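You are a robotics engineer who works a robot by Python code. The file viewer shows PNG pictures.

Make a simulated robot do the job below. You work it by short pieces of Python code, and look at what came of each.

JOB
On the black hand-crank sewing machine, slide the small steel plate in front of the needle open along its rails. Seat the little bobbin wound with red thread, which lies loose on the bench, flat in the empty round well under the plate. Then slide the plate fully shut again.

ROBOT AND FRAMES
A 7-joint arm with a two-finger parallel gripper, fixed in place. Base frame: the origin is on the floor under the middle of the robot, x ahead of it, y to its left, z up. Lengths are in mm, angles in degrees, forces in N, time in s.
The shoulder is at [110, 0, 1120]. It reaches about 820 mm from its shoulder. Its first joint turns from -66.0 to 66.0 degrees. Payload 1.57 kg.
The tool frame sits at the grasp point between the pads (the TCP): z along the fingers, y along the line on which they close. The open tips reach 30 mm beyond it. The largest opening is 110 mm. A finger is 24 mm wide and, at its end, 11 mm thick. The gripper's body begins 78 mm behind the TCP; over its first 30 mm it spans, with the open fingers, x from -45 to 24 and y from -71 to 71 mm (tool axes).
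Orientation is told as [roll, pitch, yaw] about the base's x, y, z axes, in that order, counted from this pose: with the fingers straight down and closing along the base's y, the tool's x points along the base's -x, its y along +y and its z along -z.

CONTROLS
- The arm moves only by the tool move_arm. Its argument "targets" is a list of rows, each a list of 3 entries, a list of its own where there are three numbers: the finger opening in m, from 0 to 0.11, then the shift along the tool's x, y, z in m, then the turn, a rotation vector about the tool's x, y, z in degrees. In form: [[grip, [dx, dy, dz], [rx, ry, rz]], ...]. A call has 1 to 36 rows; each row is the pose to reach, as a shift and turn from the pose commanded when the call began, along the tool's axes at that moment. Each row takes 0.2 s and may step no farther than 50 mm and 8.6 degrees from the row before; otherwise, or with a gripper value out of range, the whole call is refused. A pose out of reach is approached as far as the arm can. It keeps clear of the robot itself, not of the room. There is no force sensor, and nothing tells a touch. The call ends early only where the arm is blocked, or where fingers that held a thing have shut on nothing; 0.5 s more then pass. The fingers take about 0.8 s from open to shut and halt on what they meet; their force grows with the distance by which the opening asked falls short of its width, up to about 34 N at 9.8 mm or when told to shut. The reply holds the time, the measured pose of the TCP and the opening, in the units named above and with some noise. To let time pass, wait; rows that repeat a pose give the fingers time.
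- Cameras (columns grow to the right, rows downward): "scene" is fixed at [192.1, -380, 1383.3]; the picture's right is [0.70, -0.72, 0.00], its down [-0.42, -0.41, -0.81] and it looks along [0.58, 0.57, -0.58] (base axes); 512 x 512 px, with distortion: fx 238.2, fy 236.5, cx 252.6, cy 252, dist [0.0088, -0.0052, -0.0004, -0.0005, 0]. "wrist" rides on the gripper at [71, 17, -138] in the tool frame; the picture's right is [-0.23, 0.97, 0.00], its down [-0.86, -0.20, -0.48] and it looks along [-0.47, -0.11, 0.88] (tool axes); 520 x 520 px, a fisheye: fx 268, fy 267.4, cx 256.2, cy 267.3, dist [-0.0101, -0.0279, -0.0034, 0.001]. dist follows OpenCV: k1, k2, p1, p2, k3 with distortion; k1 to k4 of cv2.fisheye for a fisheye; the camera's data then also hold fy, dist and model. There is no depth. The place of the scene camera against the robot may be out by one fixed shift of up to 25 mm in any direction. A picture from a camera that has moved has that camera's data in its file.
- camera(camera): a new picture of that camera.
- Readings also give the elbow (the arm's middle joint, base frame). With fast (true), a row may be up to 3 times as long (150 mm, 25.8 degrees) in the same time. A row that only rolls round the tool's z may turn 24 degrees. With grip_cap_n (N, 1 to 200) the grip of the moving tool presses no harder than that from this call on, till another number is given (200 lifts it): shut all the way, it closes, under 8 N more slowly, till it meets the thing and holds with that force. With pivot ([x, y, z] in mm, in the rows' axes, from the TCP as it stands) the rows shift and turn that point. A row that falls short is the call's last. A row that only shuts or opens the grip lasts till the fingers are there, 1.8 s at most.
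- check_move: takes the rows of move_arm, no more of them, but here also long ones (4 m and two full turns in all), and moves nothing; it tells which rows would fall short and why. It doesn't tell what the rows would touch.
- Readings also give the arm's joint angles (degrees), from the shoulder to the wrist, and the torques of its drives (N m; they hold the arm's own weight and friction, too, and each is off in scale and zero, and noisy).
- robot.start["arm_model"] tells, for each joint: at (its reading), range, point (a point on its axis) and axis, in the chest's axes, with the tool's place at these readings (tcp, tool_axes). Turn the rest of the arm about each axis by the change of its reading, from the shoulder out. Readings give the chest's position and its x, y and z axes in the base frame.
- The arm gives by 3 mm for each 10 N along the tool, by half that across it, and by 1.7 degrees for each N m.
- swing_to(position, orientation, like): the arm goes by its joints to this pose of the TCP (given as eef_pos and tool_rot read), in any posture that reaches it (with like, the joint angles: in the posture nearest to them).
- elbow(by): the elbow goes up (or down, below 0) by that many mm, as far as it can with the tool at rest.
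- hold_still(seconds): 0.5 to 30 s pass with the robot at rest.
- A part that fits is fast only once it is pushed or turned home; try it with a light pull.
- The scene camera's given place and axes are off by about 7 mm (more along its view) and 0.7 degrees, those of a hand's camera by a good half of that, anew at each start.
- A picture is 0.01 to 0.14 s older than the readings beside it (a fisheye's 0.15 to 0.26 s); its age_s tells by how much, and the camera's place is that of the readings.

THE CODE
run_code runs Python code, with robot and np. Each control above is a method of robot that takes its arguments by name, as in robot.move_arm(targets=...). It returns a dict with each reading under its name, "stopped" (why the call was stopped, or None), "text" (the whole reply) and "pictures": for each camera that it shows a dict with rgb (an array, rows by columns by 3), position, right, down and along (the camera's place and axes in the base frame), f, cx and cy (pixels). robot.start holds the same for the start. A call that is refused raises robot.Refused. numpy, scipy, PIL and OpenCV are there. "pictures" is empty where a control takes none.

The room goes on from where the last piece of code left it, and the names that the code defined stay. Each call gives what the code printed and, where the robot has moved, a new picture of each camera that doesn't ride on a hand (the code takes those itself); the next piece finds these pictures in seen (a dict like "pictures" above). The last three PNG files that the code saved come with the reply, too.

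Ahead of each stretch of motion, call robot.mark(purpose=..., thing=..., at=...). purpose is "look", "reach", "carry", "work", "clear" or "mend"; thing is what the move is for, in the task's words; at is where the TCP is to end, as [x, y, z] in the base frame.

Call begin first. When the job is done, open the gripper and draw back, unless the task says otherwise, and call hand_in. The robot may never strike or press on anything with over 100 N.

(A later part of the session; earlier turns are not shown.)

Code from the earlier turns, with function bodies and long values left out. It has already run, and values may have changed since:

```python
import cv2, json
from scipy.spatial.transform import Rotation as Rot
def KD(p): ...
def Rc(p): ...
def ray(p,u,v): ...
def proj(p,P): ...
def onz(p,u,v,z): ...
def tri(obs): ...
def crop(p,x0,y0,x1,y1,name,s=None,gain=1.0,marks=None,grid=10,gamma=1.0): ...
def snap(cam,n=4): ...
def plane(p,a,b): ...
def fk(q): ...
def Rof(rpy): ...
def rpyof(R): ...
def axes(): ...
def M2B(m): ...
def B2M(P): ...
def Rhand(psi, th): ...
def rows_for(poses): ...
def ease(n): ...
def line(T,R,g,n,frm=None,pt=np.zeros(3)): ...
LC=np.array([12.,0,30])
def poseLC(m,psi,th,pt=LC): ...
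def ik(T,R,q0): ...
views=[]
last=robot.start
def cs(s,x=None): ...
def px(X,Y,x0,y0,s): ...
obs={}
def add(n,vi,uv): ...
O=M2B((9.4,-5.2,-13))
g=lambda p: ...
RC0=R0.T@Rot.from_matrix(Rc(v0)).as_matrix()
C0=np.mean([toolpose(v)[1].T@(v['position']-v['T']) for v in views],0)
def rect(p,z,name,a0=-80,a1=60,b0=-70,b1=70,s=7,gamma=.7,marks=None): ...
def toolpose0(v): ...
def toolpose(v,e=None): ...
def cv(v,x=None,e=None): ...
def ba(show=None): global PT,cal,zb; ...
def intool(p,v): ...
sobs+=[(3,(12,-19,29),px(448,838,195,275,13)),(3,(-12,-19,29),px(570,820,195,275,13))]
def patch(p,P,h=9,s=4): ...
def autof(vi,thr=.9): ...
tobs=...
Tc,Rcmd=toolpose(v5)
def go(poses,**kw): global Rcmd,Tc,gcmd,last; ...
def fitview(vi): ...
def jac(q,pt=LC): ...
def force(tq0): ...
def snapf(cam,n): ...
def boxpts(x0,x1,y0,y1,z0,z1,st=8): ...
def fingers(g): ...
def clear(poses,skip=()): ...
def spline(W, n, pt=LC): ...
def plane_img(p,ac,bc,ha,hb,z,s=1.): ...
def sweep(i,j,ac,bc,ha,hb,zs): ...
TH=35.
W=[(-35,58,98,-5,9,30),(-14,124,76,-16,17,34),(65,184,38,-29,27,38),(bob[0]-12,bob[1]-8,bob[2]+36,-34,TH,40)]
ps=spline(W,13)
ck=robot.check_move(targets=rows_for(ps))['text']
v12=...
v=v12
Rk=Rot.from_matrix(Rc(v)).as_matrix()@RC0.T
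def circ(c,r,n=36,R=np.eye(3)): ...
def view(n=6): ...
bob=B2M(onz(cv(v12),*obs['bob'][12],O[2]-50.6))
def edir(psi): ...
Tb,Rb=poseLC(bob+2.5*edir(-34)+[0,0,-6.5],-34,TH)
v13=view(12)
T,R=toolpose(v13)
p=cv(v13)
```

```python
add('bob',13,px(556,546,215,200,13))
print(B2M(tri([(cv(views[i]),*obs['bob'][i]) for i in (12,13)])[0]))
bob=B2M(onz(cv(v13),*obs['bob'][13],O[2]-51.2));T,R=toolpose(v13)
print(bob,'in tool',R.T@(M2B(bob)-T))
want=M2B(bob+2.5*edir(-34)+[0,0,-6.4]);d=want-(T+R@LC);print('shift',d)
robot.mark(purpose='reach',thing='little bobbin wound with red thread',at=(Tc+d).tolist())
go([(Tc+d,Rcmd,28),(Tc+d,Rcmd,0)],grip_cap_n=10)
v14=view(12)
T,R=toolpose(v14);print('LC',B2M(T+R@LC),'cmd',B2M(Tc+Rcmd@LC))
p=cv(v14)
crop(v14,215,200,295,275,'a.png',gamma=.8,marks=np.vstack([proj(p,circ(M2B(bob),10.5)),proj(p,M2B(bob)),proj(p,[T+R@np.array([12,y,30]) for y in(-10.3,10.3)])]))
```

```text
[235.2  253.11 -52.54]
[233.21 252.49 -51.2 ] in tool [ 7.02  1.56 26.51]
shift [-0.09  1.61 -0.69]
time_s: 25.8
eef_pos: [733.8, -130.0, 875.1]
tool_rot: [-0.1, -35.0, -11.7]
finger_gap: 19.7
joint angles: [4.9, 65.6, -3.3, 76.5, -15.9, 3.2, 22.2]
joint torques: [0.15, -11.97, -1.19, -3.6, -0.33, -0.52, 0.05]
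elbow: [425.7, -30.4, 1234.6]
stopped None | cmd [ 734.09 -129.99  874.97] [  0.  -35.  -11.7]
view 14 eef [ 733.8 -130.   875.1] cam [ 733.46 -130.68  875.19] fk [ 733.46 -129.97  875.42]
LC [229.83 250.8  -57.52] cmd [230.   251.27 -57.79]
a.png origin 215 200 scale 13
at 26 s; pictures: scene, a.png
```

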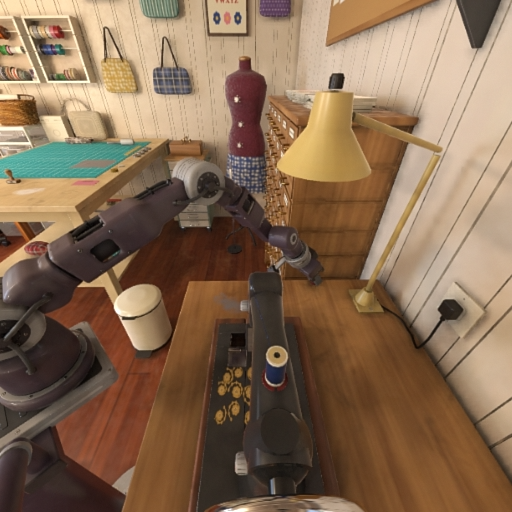

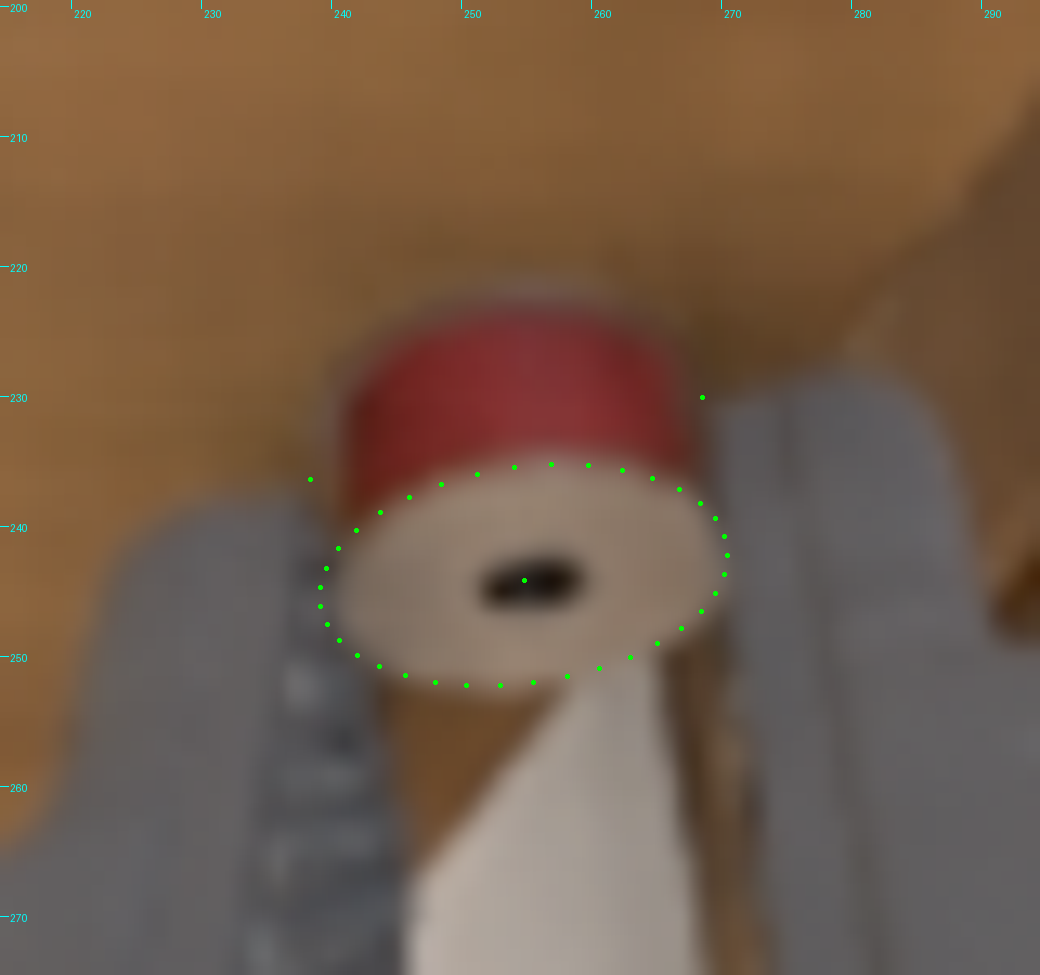

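```python
lc=B2M(Tc+Rcmd@LC)
well=np.array([-2.5,1.2,0])
Tw,Rw=poseLC(well+3.7*edir(45)+[0,0,1.5],45,TH)
robot.mark(purpose='carry',thing='little bobbin wound with red thread',at=Tw.tolist())
W=[(*lc,-34,TH,0),(lc[0]-2,lc[1]-2,lc[2]+8,-34,TH,0),(lc[0]-28,lc[1]-18,lc[2]+20,-33,TH,0)]
go(spline(W,4))
v15=view(12)
crop(v15,215,200,295,275,'a.png',gamma=.8)
lc=B2M(Tc+Rcmd@LC)
hov=well+12*edir(45)+[0,0,26]
W=[(*lc,-33,TH,0),(125,205,5,-25,TH,0),(45,170,30,-8,TH,0),(-22,100,36,20,TH,0),(-24,35,32,40,TH,0),(*hov,45,TH,0)]
ps=spline(W,18);clear(ps);print(robot.check_move(targets=rows_for(ps))['text'])
print(robot.check_move(targets=rows_for(ps+[(Tw,Rw,0)]))['text']);clear([(Tw,Rw,26)])
```

```text
time_s: 27.0
eef_pos: [701.5, -123.4, 896.1]
tool_rot: [-0.1, -35.3, -12.3]
finger_gap: 19.7
joint angles: [2.3, 59.1, -6.5, 88.4, -12.6, -2.4, 21.3]
joint torques: [0.64, -11.3, -1.0, -3.41, -0.4, -0.54, 0.07]
elbow: [410.7, -14.2, 1269.1]
stopped None | cmd [ 701.68 -122.39  894.97] [ -0.  -35.  -12.7]
view 15 eef [ 701.5 -123.4  896.1] cam [ 700.51 -124.25  895.13] fk [ 701.4  -123.93  896.69]
a.png origin 215 200 scale 13
{('body', 'head'): (24.3, 17), ('body', 'lever'): (27.8, 17), ('body', 'knob'): (33.8, 17), ('body', 'marm'): (46.7, 17), ('fing', 'head'): (12.5, 17), ('fing', 'lever'): (30.4, 17), ('fing', 'knob'): (28.6, 17), ('fing', 'foot'): (23.3, 17), ('fing', 'bed'): (25.0, 17), ('fing', 'base'): (38.0, 17), ('fing', 'bench'): (29.4, 0)}
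every row is in reach
every row is in reach
{('body', 'head'): (16.2, 0), ('body', 'lever'): (21.2, 0), ('body', 'knob'): (18.4, 0), ('body', 'marm'): (38.4, 0), ('fing', 'head'): (6.3, 0), ('fing', 'lever'): (15.8, 0), ('fing', 'knob'): (35.8, 0), ('fing', 'foot'): (8.2, 0), ('fing', 'bed'): (0.5, 0), ('fing', 'base'): (13.5, 0)}
at 27 s; pictures: scene, a.png
```

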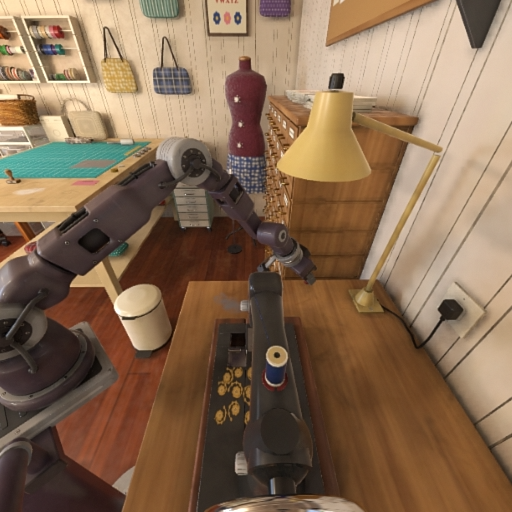

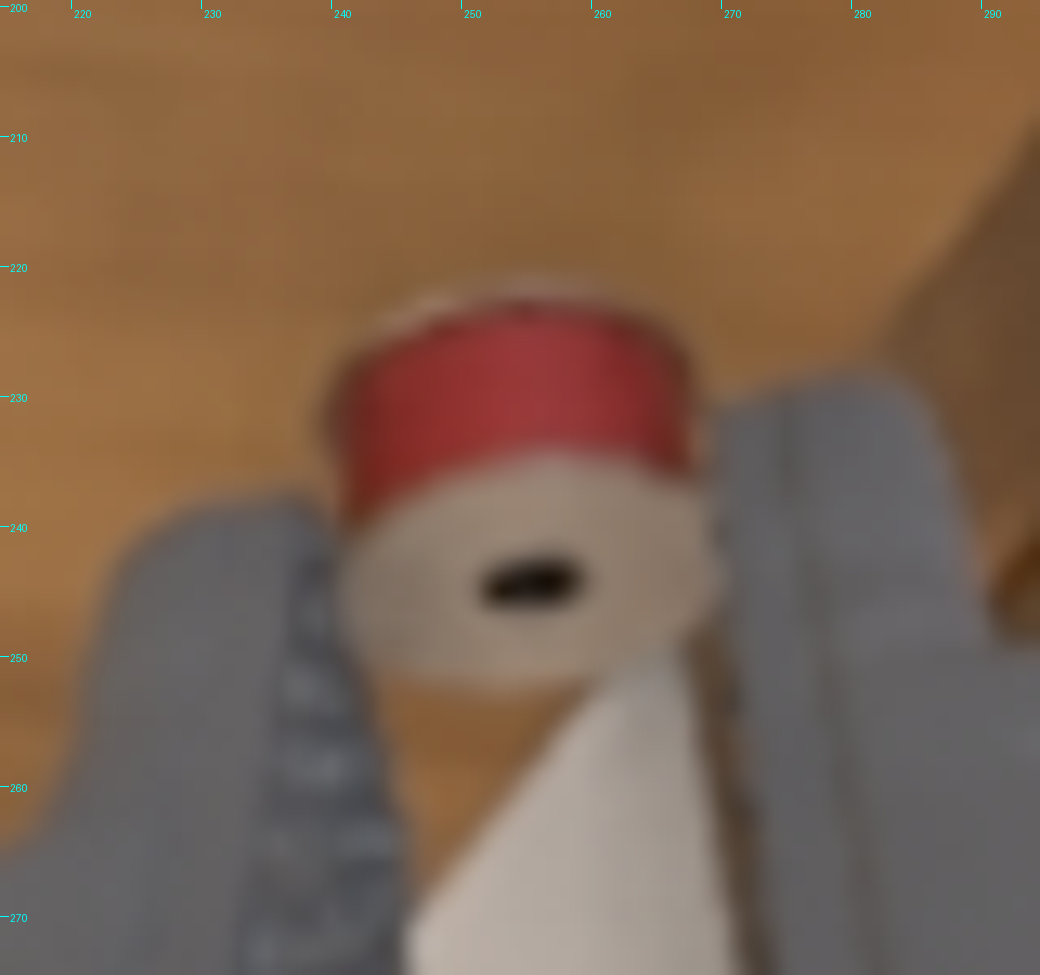

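```python
robot.mark(purpose='carry',thing='little bobbin wound with red thread',at=Tw.tolist())
go(ps)
v16=view(12);s16=snap('scene',8);autof(16,.85)
T,R=toolpose(v16);print('LC',B2M(T+R@LC),'cmd',B2M(Tc+Rcmd@LC))
crop(v16,0,0,520,520,'a.png',s=2,grid=50)
sq=[well+[x,y,0.4] for x in(-16,0,16) for y in(-16,0,16)]
crop(v16,200,165,310,275,'b.png',gamma=.6,marks=proj(cv(v16),M2B(sq)))
crop(s16,190,280,270,360,'c.png',gamma=.7)
```

```text
time_s: 31.0
eef_pos: [399.8, -118.9, 956.7]
tool_rot: [0.1, -35.1, -90.6]
finger_gap: 19.7
joint angles: [-49.5, 58.6, -60.0, 127.2, 36.3, 22.1, 61.3]
joint torques: [0.3, -6.86, -3.78, -0.23, -0.61, -0.37, -0.01]
elbow: [316.4, 208.7, 1285.4]
stopped None | cmd [ 400.19 -120.36  958.76] [  0.  -35.  -90.7]
view 16 eef [ 399.8 -118.9  956.7] cam [ 399.37 -117.21  956.94] fk [ 399.34 -118.94  957.74]
view 16 8 decals, mean offset [0.27 1.2 ]
LC [-12.66  10.5   24.36] cmd [-10.99   9.69  26.  ]
a.png origin 0 0 scale 2
b.png origin 200 165 scale 10
c.png origin 190 280 scale 13
at 31 s; pictures: scene, a.png, b.png, c.png
```

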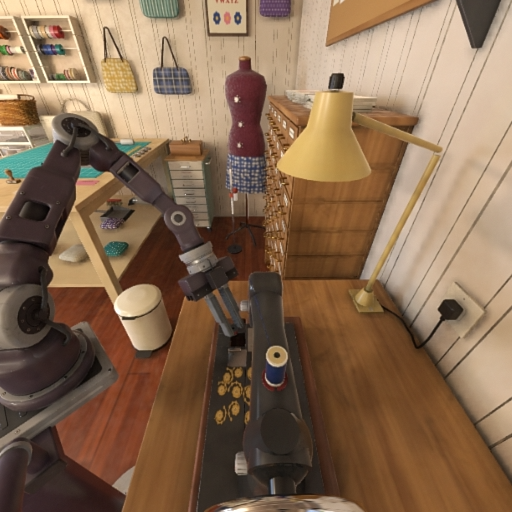

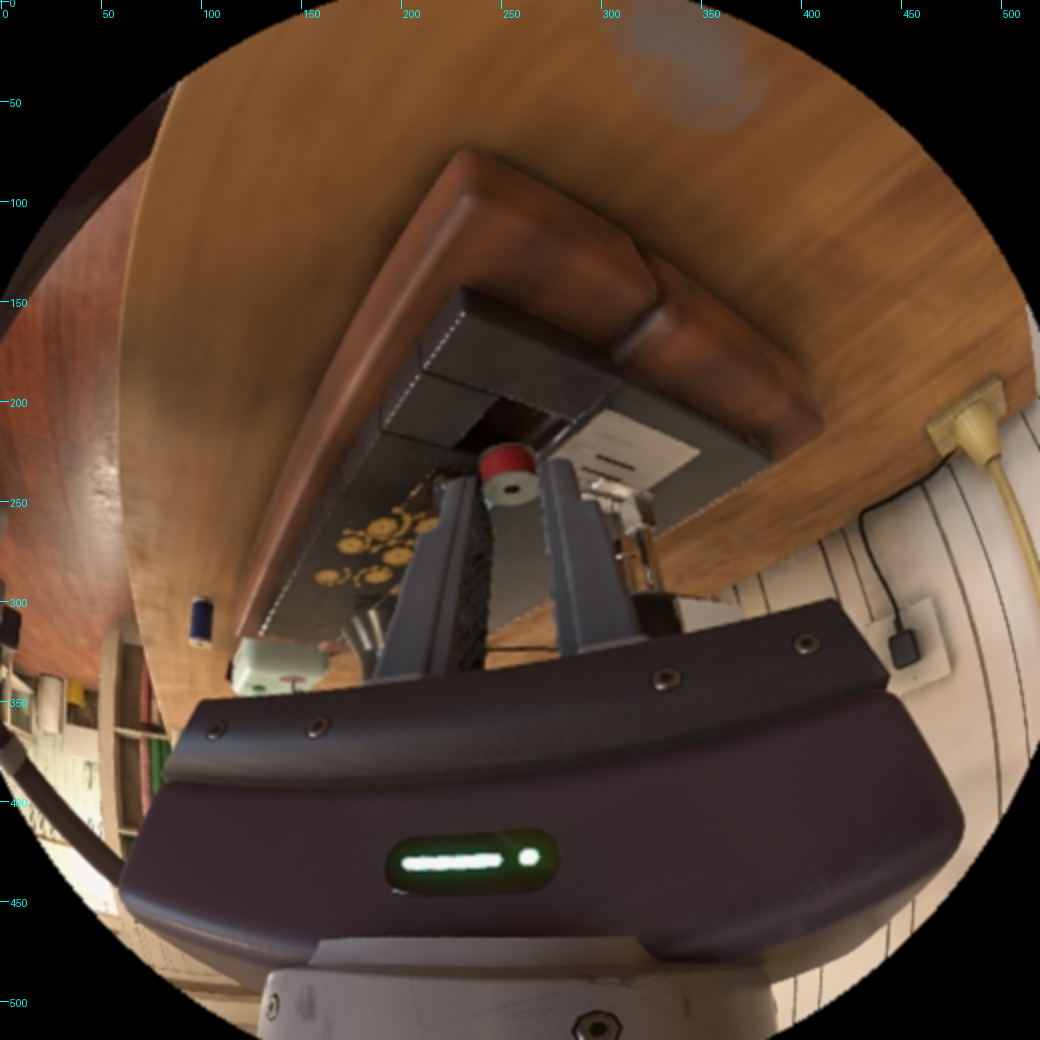

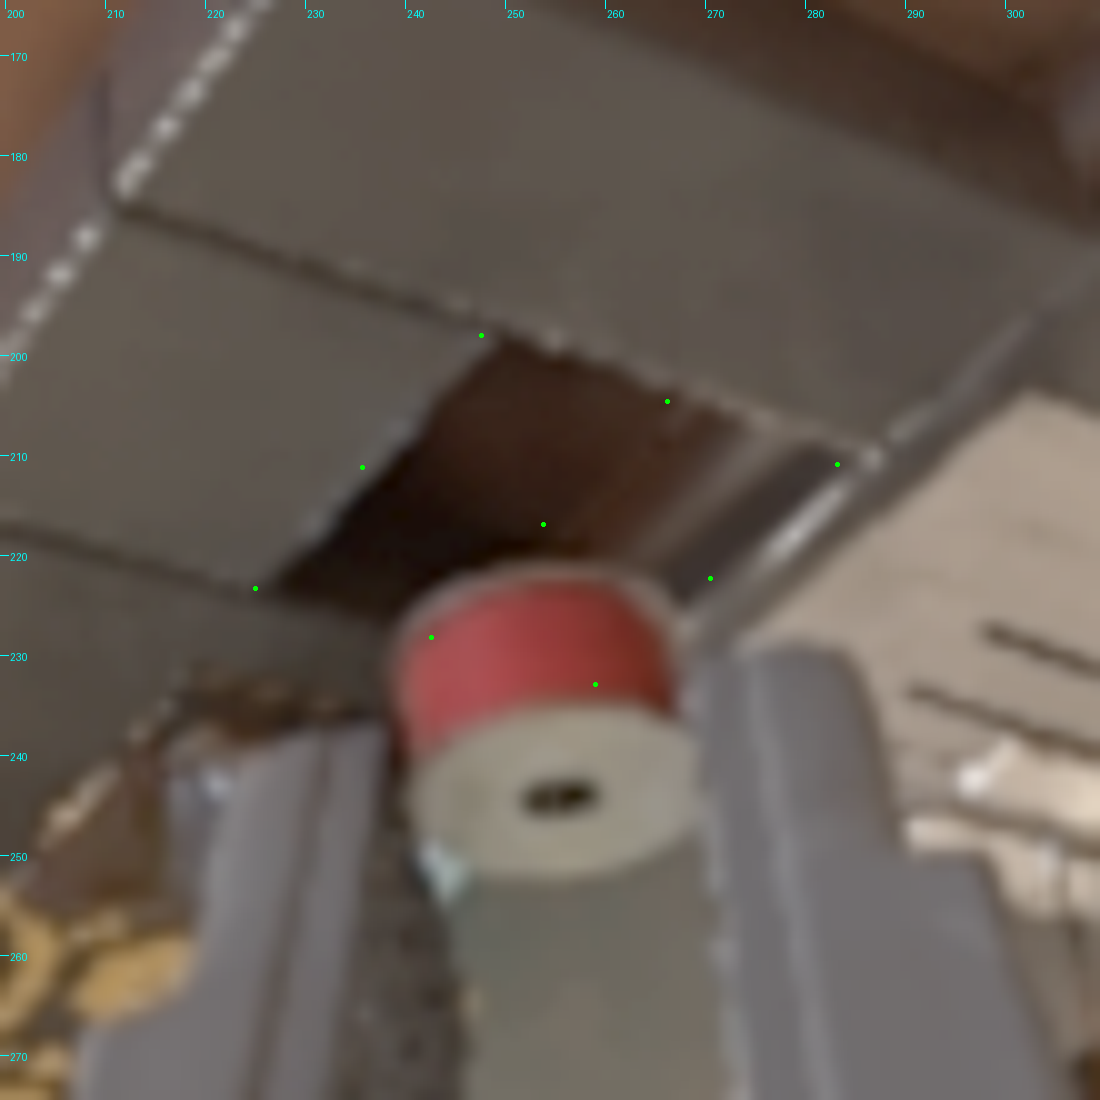

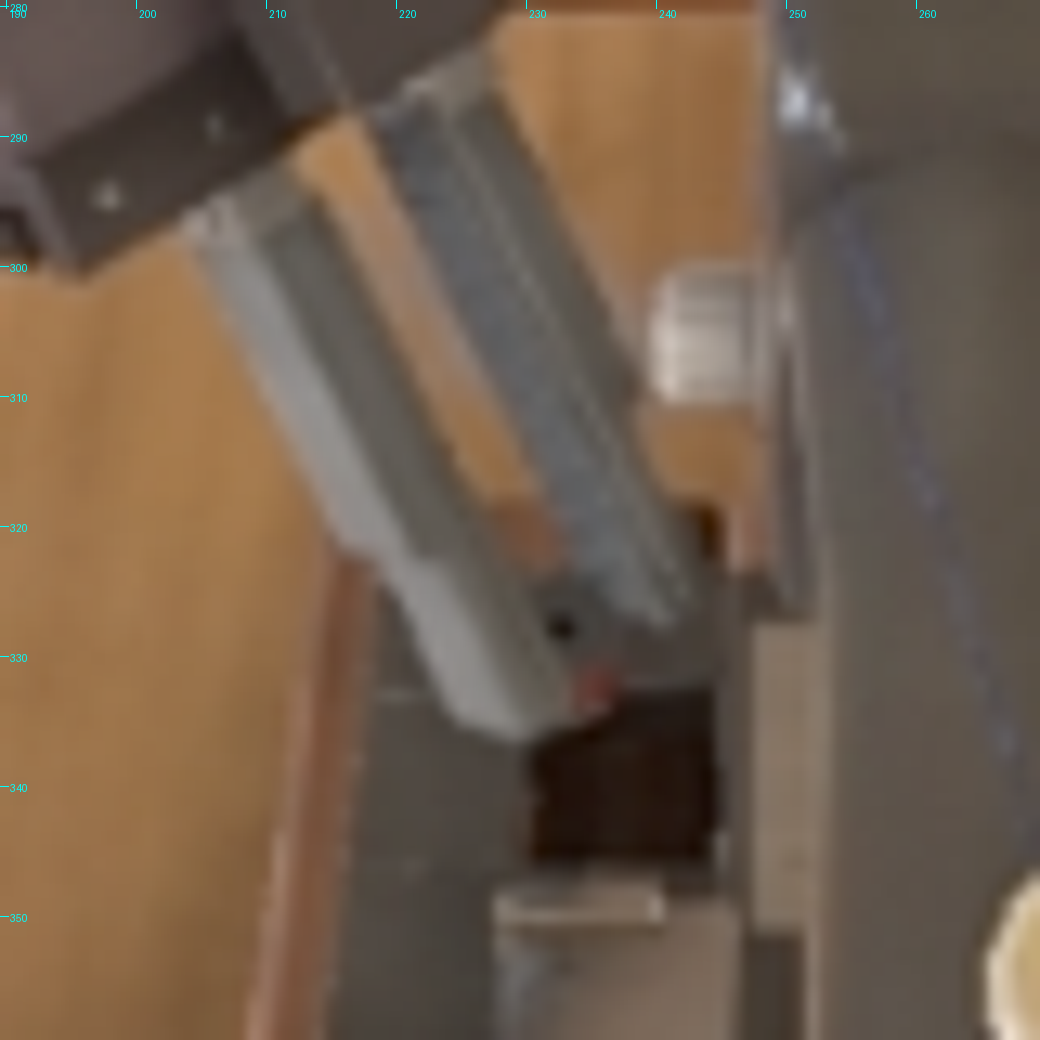

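```python
add('hFL',16,px(503,333,200,165,10));add('hBL',16,px(856,452,200,165,10));add('hFR',16,px(264,594,200,165,10))
add('hFL',11,px(825,180,178,197,21));add('hFR',11,px(160,287,178,197,21));add('hBR',11,px(335,845,178,197,21));add('hBL',11,px(975,752,178,197,21))
add('hFL','s',px(300,305,222,324,34));add('hBL','s',px(790,305,222,324,34));add('hBR','s',px(790,770,222,324,34));add('hFR','s',px(285,775,222,324,34))
add('npFL',16,px(1027,385,200,165,10));add('dog2',16,px(984,630,200,165,10));add('dog1',16,px(908,690,200,165,10));add('grL',16,px(112,203,200,165,10))
add('held',16,px(559,798,200,165,10));add('held','s',px(561,627,190,280,13))
ba()
T,R=toolpose(v16);hc=np.mean([B2M(PT[k]) for k in('hFL','hBL','hFR','hBR')],0)
print('hole centre',hc,'held',B2M(PT['held']),'in tool',R.T@(PT['held']-T),'LC',B2M(T+R@LC))
p=cv(v16)
crop(v16,215,200,295,275,'a.png',gamma=.8,marks=np.vstack([proj(p,circ(PT['held'],10.4)),proj(p,circ(PT['held']-[0,0,11.7],10.4))]))
```

```text
cal [ 4.26 -0.79  2.45  0.01  0.04 -0.53  1.54 -4.9  -0.49 -0.55  0.43  0.05] 
sd  [0.34 0.33 0.59 0.09 0.09 0.1  1.77 3.   2.64 0.29 0.23 0.2 ]
[[-0.18  0.02 -0.15  0.01  0.02 -0.07]
 [ 0.05 -0.05  1.13 -0.07  0.05  0.22]
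 [-0.   -0.35  0.24 -0.02  0.01 -0.04]
 [-0.26 -0.08 -0.8   0.04 -0.02  0.02]
 [-0.65  0.13 -0.07  0.    0.02 -0.02]
 [ 0.82 -0.32 -0.    0.02 -0.03  0.06]
 [ 0.09 -0.25  0.11  0.01 -0.01  0.02]
 [ 0.06 -0.42  0.17  0.01 -0.01  0.01]
 [ 0.87  0.74 -0.7   0.05 -0.05 -0.  ]
 [ 0.22  0.31  0.06 -0.02  0.   -0.02]
 [ 0.32  0.83 -0.38  0.01 -0.02 -0.04]
 [-0.87 -0.55  0.21 -0.07  0.09 -0.06]
 [-0.03  0.18 -0.09  0.01  0.    0.  ]
 [-0.07 -0.37  0.06 -0.01  0.   -0.  ]
 [-0.    0.    0.   -0.   -0.    0.  ]
 [ 0.   -0.    0.   -0.   -0.    0.  ]
 [-0.25  0.58  0.26 -0.05  0.04  0.02]]
f1 [ 348.99 -196.66  901.4 ] [  2.64 -75.04   0.1 ] [0.31 0.55 0.55]
npFR [ 394.75 -178.21  901.98] [ 21.4  -29.4    0.68] [0.49 0.7  0.96]
npFL [ 437.43 -134.96  901.59] [20.26 31.35  0.29] [0.4  0.78 0.8 ]
bench [465.54 165.68 838.74] [-175.28  261.44  -62.56] [1.3  1.32 3.48]
bob [ 743.42 -133.25  850.81] [232.74 251.54 -50.49] [1.74 0.64 1.33]
grR [ 356.79 -122.95  894.18] [-44.66 -17.97  -7.12] [1.06 4.08 7.46]
grL [379.82 -95.21 901.78] [-48.43  17.88   0.48] [0.33 0.53 0.8 ]
slFR [ 375.12 -140.49  902.69] [-19.3  -17.1    1.39] [0.48 0.76 1.13]
ribF [ 398.95 -115.83  909.66] [-20.3   17.17   8.36] [0.44 0.56 0.89]
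ribB [ 416.8  -133.94  908.78] [ 5.12 17.3   7.48] [0.56 0.65 0.9 ]
dog1 [ 424.97 -171.67  902.63] [37.83 -3.2   1.33] [0.42 0.84 0.82]
dog2 [ 431.81 -164.41  902.71] [37.41  6.76  1.41] [0.43 0.83 0.82]
knob [ 406.98 -147.09 1017.5 ] [  7.67   1.09 116.2 ] [0.58 0.79 0.96]
hFL [ 401.17 -116.51  902.09] [-18.27  18.29   0.79] [0.33 0.57 0.72]
hBL [ 424.3  -139.85  900.93] [14.59 18.55 -0.37] [0.41 0.67 0.72]
hFR [ 376.73 -141.34  900.67] [-17.57 -16.54  -0.63] [0.36 0.62 0.68]
hBR [ 400.19 -164.8   900.22] [ 15.6  -16.14  -1.08] [0.49 0.67 1.02]
held [ 399.08 -128.36  932.97] [-11.25   8.52  31.67] [0.37 0.78 0.62]
zb 901.432055069883 rms 0.514099258782905 [(('bench', 0), array([-1.9,  1. ])), (('bob', 0), array([2. , 0.5])), (('bench', 1), array([ 1. , -2.5])), (('grL', 2), array([0.6, 2.1])), (((12, 30, 30), 1), array([-1.8, -0.2]))]
hole centre [-1.41  1.04 -0.32] held [-11.25   8.52  31.67] in tool [ 5.53 -0.13 25.92] LC [-13.25  10.7   24.62]
a.png origin 215 200 scale 13
at 31 s; pictures: a.png
```

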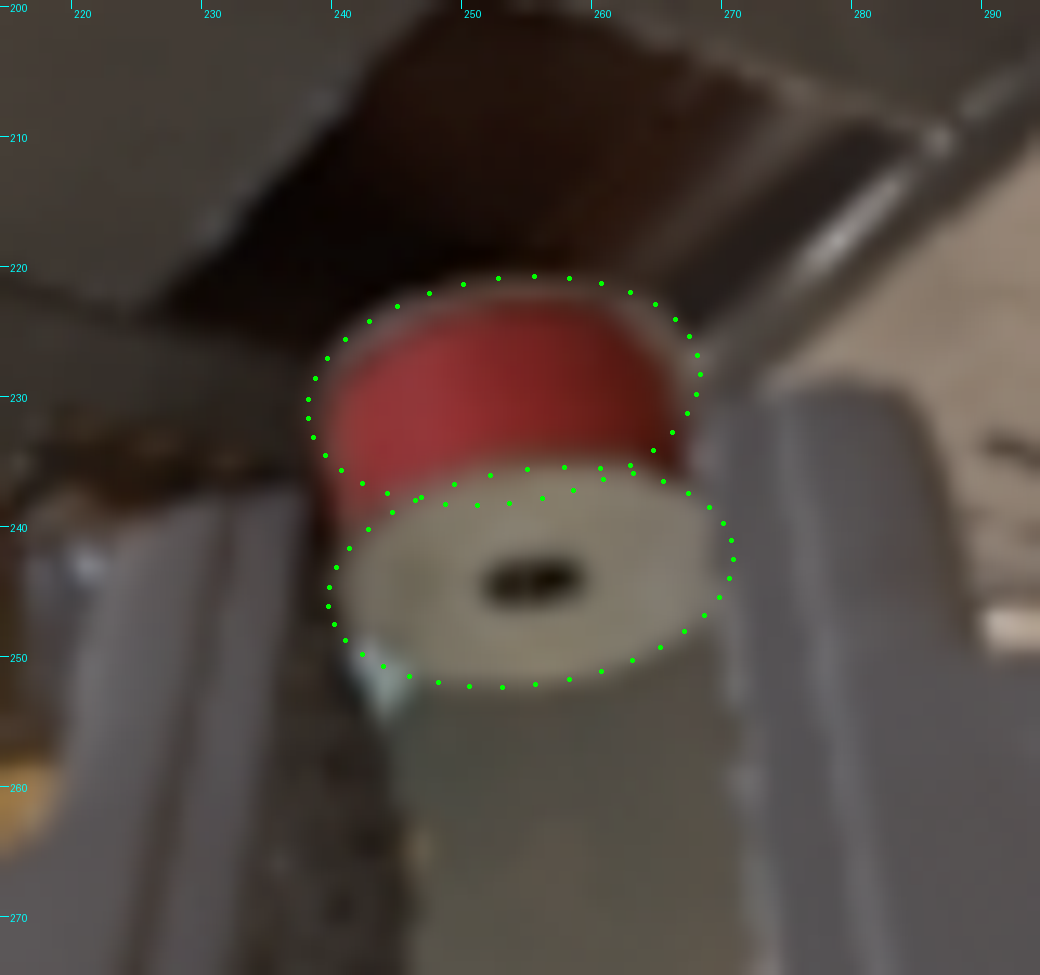

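```python
HT=R.T@(PT['held']-T);del obs['held']
well=np.array([-1.5,1.0,0])
lc=B2M(Tc+Rcmd@LC);tg=well+2.95*edir(45)+np.array([1.3,-0.6,1.5])
ps=spline([(*lc,45,TH,0),(tg[0]-.4,tg[1]+.4,11,45,TH,0),(*tg,45,TH,0)],7);clear(ps)
ck=robot.check_move(targets=rows_for(ps))['text'];print(ck)
if ck.startswith('every'):
    robot.mark(purpose='carry',thing='little bobbin into the round well',at=ps[-1][0].tolist())
    go(ps)
    v17=view(12);s17=snap('scene',8);autof(17,.85)
    T,R=toolpose(v17);print('LC',B2M(T+R@LC),'cmd',B2M(Tc+Rcmd@LC),'held',B2M(T+R@HT))
    hp=[PT[k] for k in('hFL','hBL','hFR','hBR','npFL','grL','dog1','dog2')]
    crop(v17,195,185,315,295,'b.png',gamma=.6,marks=proj(cv(v17),hp))
    crop(s17,215,315,260,360,'c.png',gamma=.6,marks=proj(cs(s17),hp[:4]+[T+R@HT]))
```

```text
{('body', 'head'): (13.1, 6), ('body', 'lever'): (18.4, 6), ('body', 'knob'): (15.3, 6), ('body', 'marm'): (35.6, 6), ('fing', 'head'): (10.7, 2), ('fing', 'lever'): (27.7, 3), ('fing', 'knob'): (27.3, 1), ('fing', 'foot'): (14.6, 5), ('fing', 'bed'): (0.5, 6), ('fing', 'base'): (13.5, 6)}
every row is in reach
time_s: 32.6
eef_pos: [398.8, -131.3, 933.9]
tool_rot: [0.1, -35.1, -90.6]
finger_gap: 19.7
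joint angles: [-44.4, 60.2, -54.8, 127.2, 39.0, 16.8, 59.3]
joint torques: [0.3, -6.7, -3.46, -0.21, -0.43, -0.39, -0.01]
elbow: [339.9, 197.1, 1273.6]
stopped None | cmd [ 401.12 -131.61  934.26] [  0.  -35.  -90.7]
view 17 eef [ 398.8 -131.3  933.9] cam [ 399.62 -130.79  935.57] fk [ 399.78 -131.61  934.77]
view 17 8 decals, mean offset [-1.9   1.86]
LC [-3.7   1.45  1.78] cmd [-2.29  2.49  1.5 ] held [-1.71 -0.74  8.84]
b.png origin 195 185 scale 9
c.png origin 215 315 scale 24
at 33 s; pictures: scene, b.png, c.png
```

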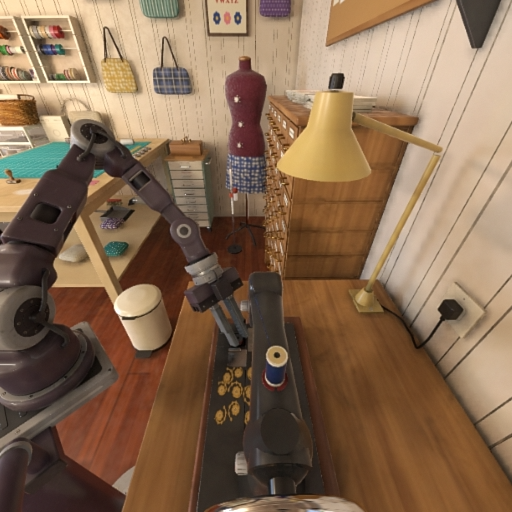

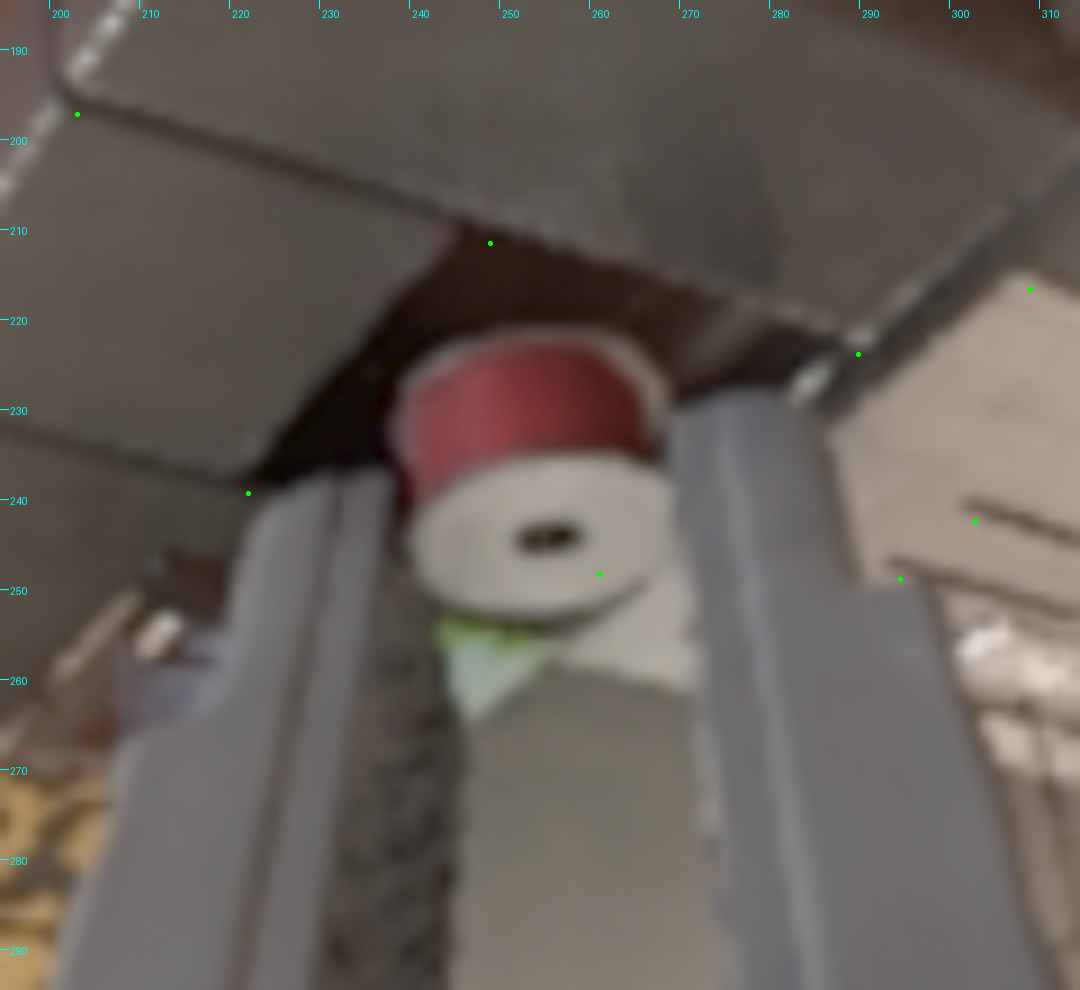

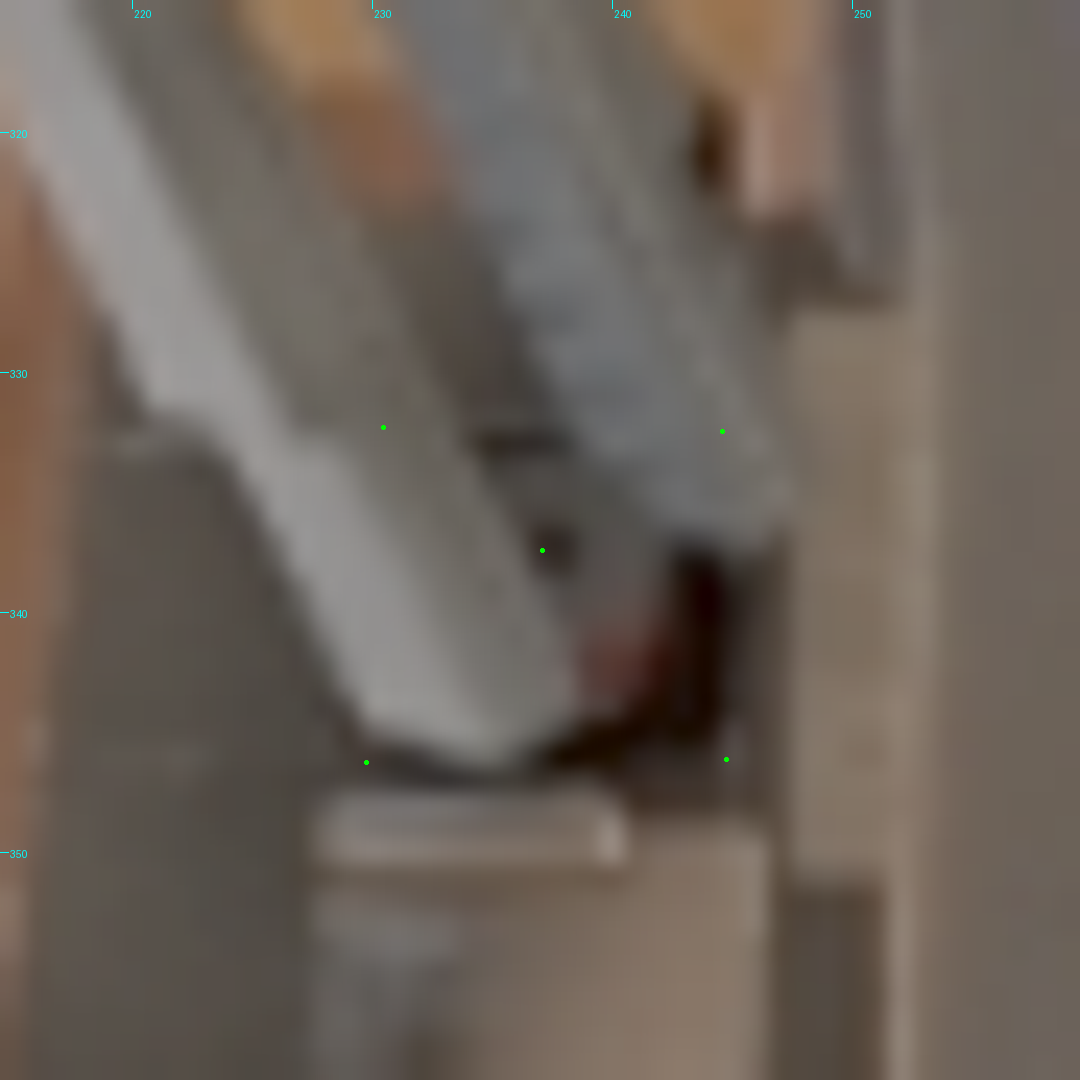

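```python
for n,a in [('hFL',(458,220)),('hFR',(243,484)),('npFL',(1020,271)),('dog2',(962,501)),('dog1',(888,562)),('grL',(68,96))]:
    add(n,17,px(*a,195,185,9))
tobs+=[(16,tuple(HT),px(559,798,200,165,10)),(17,tuple(HT),px(549,538,195,185,9))]
sobs+=[(16,tuple(HT),px(561,627,190,280,13)),(17,tuple(HT),px(552,548,215,315,24))]
ba()
T,R=toolpose(v17);hc=np.mean([B2M(PT[k]) for k in('hFL','hBL','hFR','hBR')],0)
print('hole',hc,'LC',B2M(T+R@LC),'held',B2M(T+R@HT),'tri',B2M(tri([(cv(v17),*px(549,538,195,185,9)),(cs(s17),*px(552,548,215,315,24))])[0]))
```

```text
cal [ 4.24 -0.79  2.47  0.02  0.06 -0.5   1.48 -4.79 -0.76 -0.54  0.43  0.07] 
sd  [0.33 0.32 0.56 0.09 0.08 0.1  1.77 2.96 2.62 0.29 0.23 0.2 ]
[[-0.15  0.02 -0.14  0.01  0.01 -0.06]
 [ 0.03 -0.08  1.08 -0.07  0.05  0.22]
 [-0.09 -0.33  0.12 -0.01  0.02 -0.04]
 [-0.34 -0.04 -0.88  0.04 -0.02  0.01]
 [-0.73  0.19 -0.11  0.01  0.02 -0.03]
 [ 0.76 -0.26 -0.05  0.02 -0.04  0.06]
 [ 0.01 -0.19  0.07  0.01 -0.01  0.01]
 [-0.01 -0.36  0.13  0.02 -0.01  0.01]
 [ 0.8   0.81 -0.75  0.05 -0.05 -0.01]
 [ 0.16  0.4  -0.01 -0.01  0.   -0.02]
 [ 0.25  0.94 -0.45  0.02 -0.02 -0.04]
 [-1.01 -0.46  0.16 -0.06  0.09 -0.04]
 [-0.04  0.17 -0.1   0.01  0.    0.  ]
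 [-0.07 -0.37  0.06 -0.01  0.   -0.  ]
 [ 0.    0.   -0.   -0.   -0.   -0.  ]
 [ 0.   -0.   -0.   -0.    0.    0.  ]
 [-0.23  0.95  0.2  -0.05  0.09  0.01]
 [ 0.63 -0.66  0.86 -0.02 -0.05  0.03]]
f1 [ 348.92 -196.41  901.35] [  2.42 -74.9    0.05] [0.29 0.5  0.5 ]
npFR [ 394.7  -178.04  901.84] [ 21.25 -29.32   0.54] [0.47 0.68 0.93]
npFL [ 437.6  -134.8   901.31] [20.26 31.59  0.01] [0.34 0.75 0.7 ]
bench [465.65 165.89 838.61] [-175.35  261.67  -62.69] [1.29 1.33 3.47]
bob [ 743.31 -133.14  850.86] [232.59 251.54 -50.44] [1.71 0.63 1.31]
grR [ 356.82 -123.09  893.56] [-44.54 -18.05  -7.74] [1.05 4.07 7.45]
grL [379.95 -95.36 901.23] [-48.23  17.87  -0.07] [0.28 0.46 0.62]
slFR [ 375.06 -140.34  902.6 ] [-19.45 -17.04   1.3 ] [0.46 0.74 1.1 ]
ribF [ 398.9  -115.71  909.58] [-20.43  17.22   8.28] [0.43 0.55 0.86]
ribB [ 416.72 -133.81  908.7 ] [ 4.97 17.33  7.4 ] [0.55 0.63 0.88]
dog1 [ 425.03 -171.85  902.03] [38.   -3.29  0.73] [0.34 0.75 0.66]
dog2 [ 431.93 -164.73  901.91] [37.72  6.62  0.61] [0.35 0.78 0.71]
knob [ 406.94 -146.96 1017.35] [  7.56   1.15 116.05] [0.57 0.78 0.95]
hFL [ 400.75 -116.2   901.56] [-18.79  18.2    0.26] [0.34 0.55 0.62]
hBL [ 424.32 -139.68  900.68] [14.48 18.67 -0.62] [0.38 0.64 0.68]
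hFR [ 376.93 -141.35  900.63] [-17.42 -16.41  -0.67] [0.31 0.6  0.59]
hBR [ 400.12 -164.61  900.04] [ 15.42 -16.06  -1.26] [0.47 0.65 0.99]
zb 901.3754457397233 rms 0.5521922561946193 [(('bench', 0), array([-1.9,  1.1])), (('bob', 0), array([2. , 0.6])), (('bench', 1), array([ 1. , -2.6])), (('grL', 2), array([0.6, 2.5])), (('hFR', 11), array([0.7, 2.6])), (('hFL', 16), array([-2.7, -1. ])), (('hFL', 17), array([3.3, 0.9])), (((12, 30, 30), 1), array([-1.9, -0.2]))]
hole [-1.58  1.1  -0.57] LC [-2.77  1.46  2.65] held [-0.78 -0.74  9.7 ] tri [-0.78 -0.84  9.54]
at 33 s; pictures: none, as the robot has not moved
```

```python
Tn=Tc+axes()@np.array([-0.8,1.9,-2.1])
robot.mark(purpose='carry',thing='little bobbin into the round well',at=Tn.tolist())
go(line(Tn,Rcmd,0,2))
v18=view(8);autof(18,.85);fitview(18);T,R=toolpose(v18);h=B2M(T+R@HT);print('held',h)
crop(v18,195,185,315,295,'a.png',gamma=.6)
if np.linalg.norm(h[:2]-[-1.6,1.1])<1.6 and abs(last['finger_gap']-19.7)<.7:
    robot.mark(purpose='clear',thing='little bobbin in the round well',at=Tn.tolist())
    go([(Tc,Rcmd,25.)])
    v19=view(12);s19=snap('scene',16)
    crop(v19,195,185,315,295,'b.png',gamma=.6)
    crop(s19,215,315,260,360,'c.png',gamma=.6)
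```

```text
time_s: 33.2
eef_pos: [400.7, -130.5, 933.8]
tool_rot: [0.1, -35.1, -90.6]
finger_gap: 19.7
joint angles: [-44.5, 60.7, -54.6, 126.9, 39.1, 16.9, 59.6]
joint torques: [0.21, -6.85, -3.75, -0.4, -0.47, -0.3, 0.05]
elbow: [340.2, 193.8, 1270.7]
stopped None | cmd [ 401.92 -129.71  932.16] [  0.  -35.  -90.7]
view 18 eef [ 400.7 -130.5  933.8] cam [ 400.75 -129.49  931.96] fk [ 400.76 -130.63  932.66]
view 18 8 decals, mean offset [ 0.18 -0.44]
e [-0.05  0.02 -0.13  0.01 -0.01  0.  ] LC [-3.43  3.1   0.15] cmd [-3.09  4.39 -0.6 ] [  0.11 -35.08 -90.59]
held [-1.44  0.91  7.21]
a.png origin 195 185 scale 9
time_s: 34.1
eef_pos: [401.4, -128.6, 931.8]
tool_rot: [0.1, -35.1, -90.6]
finger_gap: 25.5
joint angles: [-44.7, 60.7, -54.7, 126.9, 39.1, 17.1, 59.7]
joint torques: [0.4, -6.53, -3.79, -0.37, -0.47, -0.27, 0.06]
elbow: [337.8, 196.4, 1273.3]
stopped None | cmd [ 401.92 -129.71  932.16] [  0.  -35.  -90.7]
view 19 eef [ 401.4 -128.6  931.8] cam [ 400.01 -129.53  932.87] fk [ 400.59 -129.72  932.87]
b.png origin 195 185 scale 9
c.png origin 215 315 scale 24
at 34 s; pictures: scene, a.png, b.png, c.png
```

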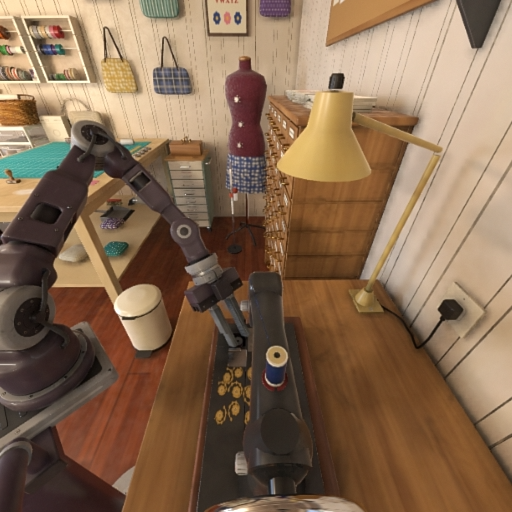

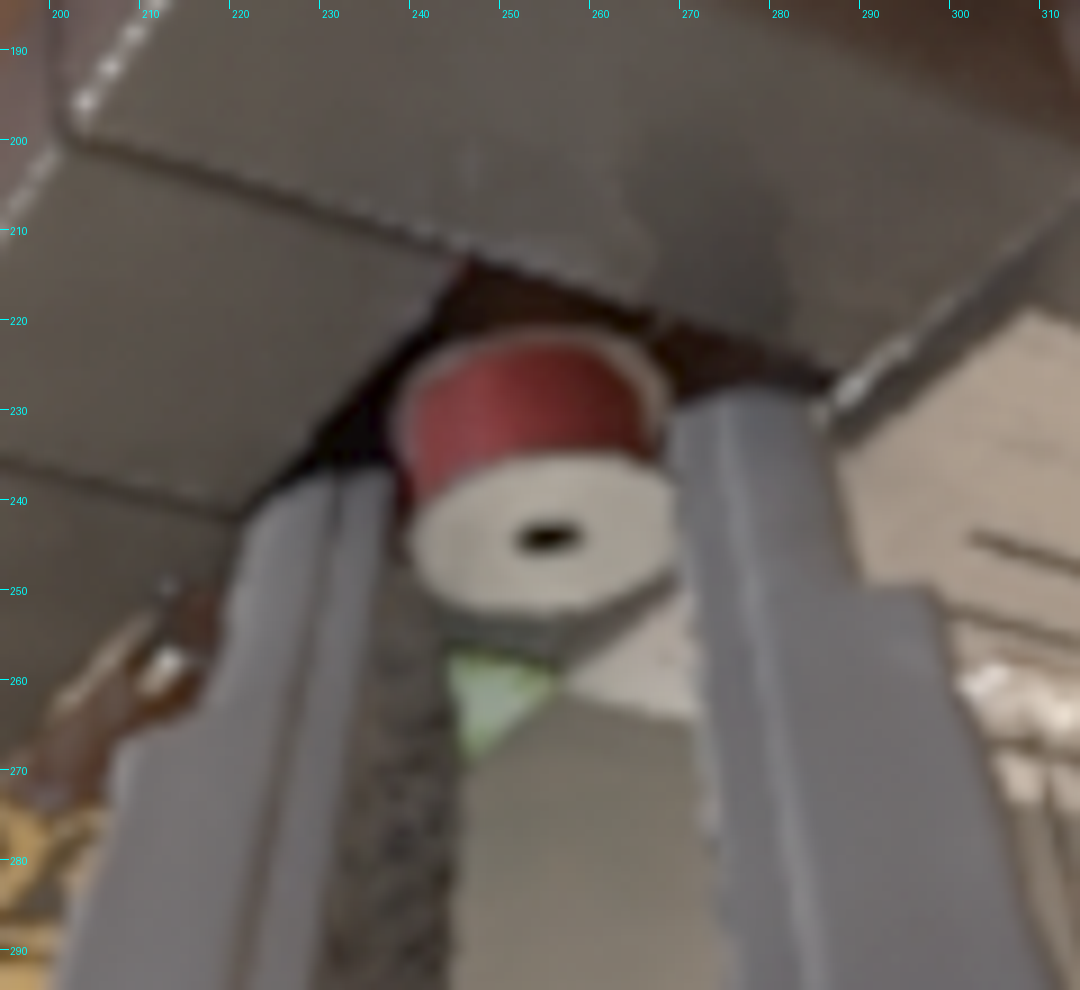

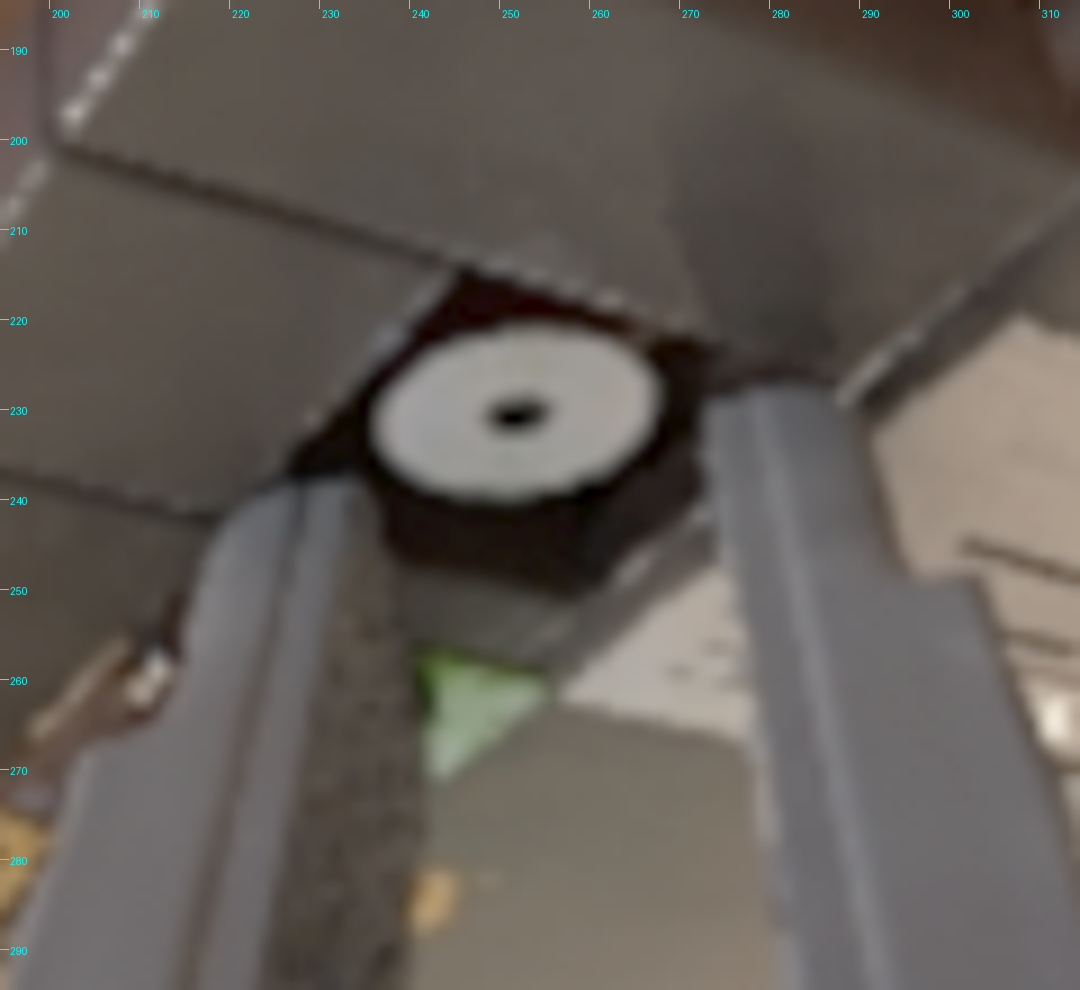

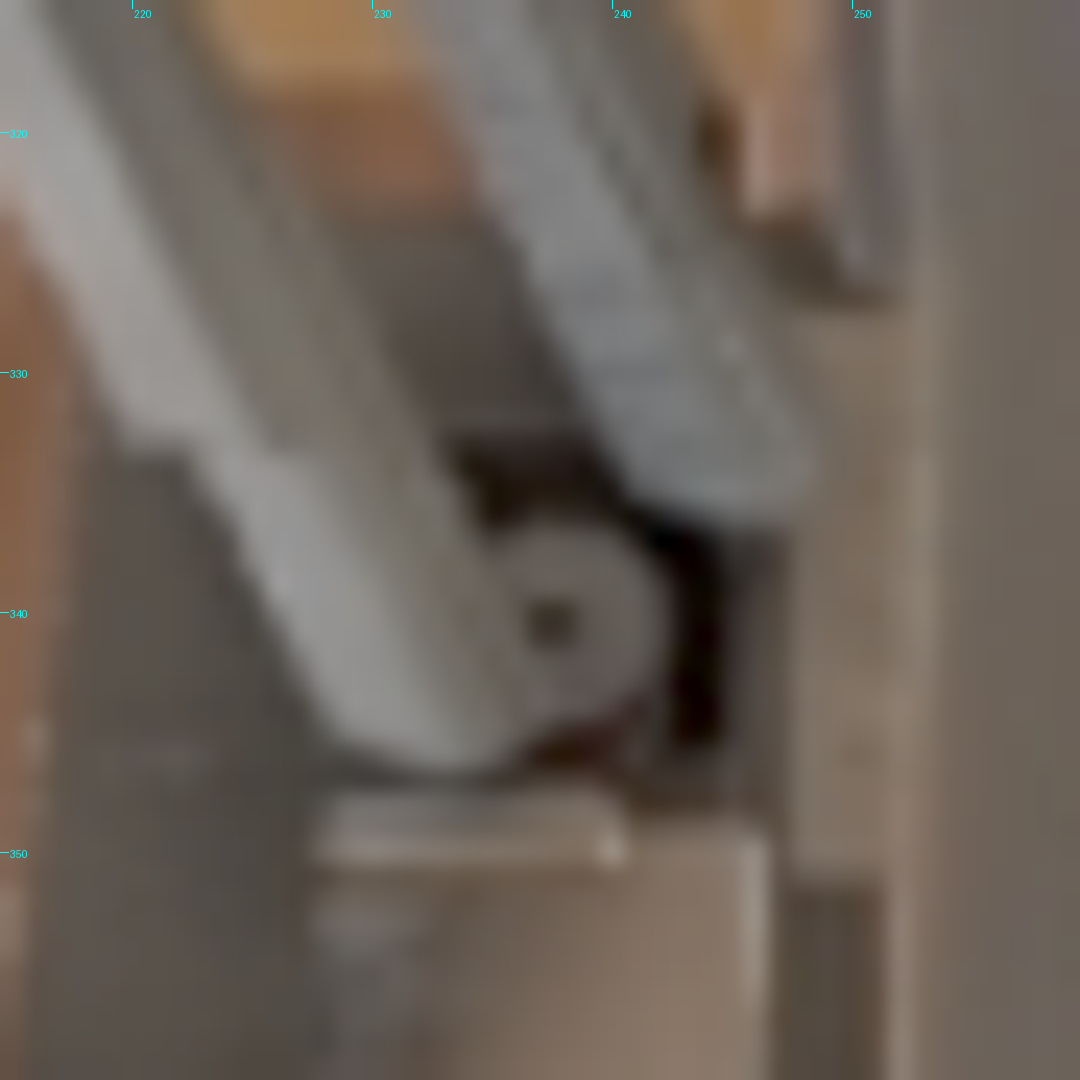

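```python
autof(19,.85);fitview(19)
w=snap('wrist',12);print(np.abs(w['rgb'][215:245,232:272].astype(float)/w['rgb'].mean()-v19['rgb'][215:245,232:272]/v19['rgb'].mean()).max())
X,r=tri([(cv(v19),*px(517,415,195,185,9)),(cs(s19),*px(552,621,215,315,24))]);print('top centre',B2M(X),r)
p=cv(v19)
# rim points by half-level threshold
g_=cv2.cvtColor(w['rgb'],cv2.COLOR_RGB2GRAY).astype(np.float32);c=np.array(px(517,415,195,185,9));rim=[]
for t in np.linspace(0,2*np.pi,48,endpoint=False):
    rr=np.arange(.55,1.4,.01);xs=(c[0]+16*rr*np.cos(t)).astype(np.float32);ys=(c[1]+10*rr*np.sin(t)).astype(np.float32)
    val=cv2.remap(g_,xs[None],ys[None],cv2.INTER_CUBIC)[0];k=np.argmax(val<.62*val[:10].mean());rim.append((xs[k],ys[k]))
Q=np.array([B2M(onz(p,*uv,X[2]))[:2] for uv in rim]).astype(np.float32);print('rim on a level plane',cv2.fitEllipse(Q))
crop(w,225,205,285,260,'a.png',gamma=.5,marks=proj(p,circ(X,10.5)))
lc=B2M(Tc+Rcmd@LC)
rb=17.5-44.0
W=[(*lc,45,TH,25),(lc[0]-2,lc[1]+1,10,44,34.5,25),(-12,-8,20,24,26,21),(-19,rb+.3,15,3,18.5,17),(-19,rb,3.9,0,17.5,16)]
ps=spline(W,13);clear(ps);print(robot.check_move(targets=rows_for(ps))['text'])
```

```text
view 19 8 decals, mean offset [-1.41  0.45]
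e [ 0.77 -0.57  0.25 -0.01 -0.01  0.06] LC [-3.18  4.15 -0.11] cmd [-3.09  4.39 -0.6 ] [  0.1  -35.1  -90.56]
0.030734668814543037
top centre [-1.42  0.79 -4.97] [0.01 0.01]
rim on a level plane ((-1.2948952913284302, 0.738283097743988), (20.904935836791992, 21.042863845825195), 36.09269714355469)
a.png origin 225 205 scale 18
{('body', 'head'): (15.6, 0), ('body', 'lever'): (20.6, 0), ('body', 'knob'): (4.2, 12), ('body', 'marm'): (19.7, 12), ('fing', 'head'): (4.2, 0), ('fing', 'lever'): (14.5, 0), ('fing', 'knob'): (20.4, 5), ('fing', 'marm'): (45.3, 7), ('fing', 'foot'): (7.2, 0), ('fing', 'bed'): (2.5, 0), ('fing', 'base'): (15.5, 0)}
every row is in reach
at 34 s; pictures: scene, a.png
```

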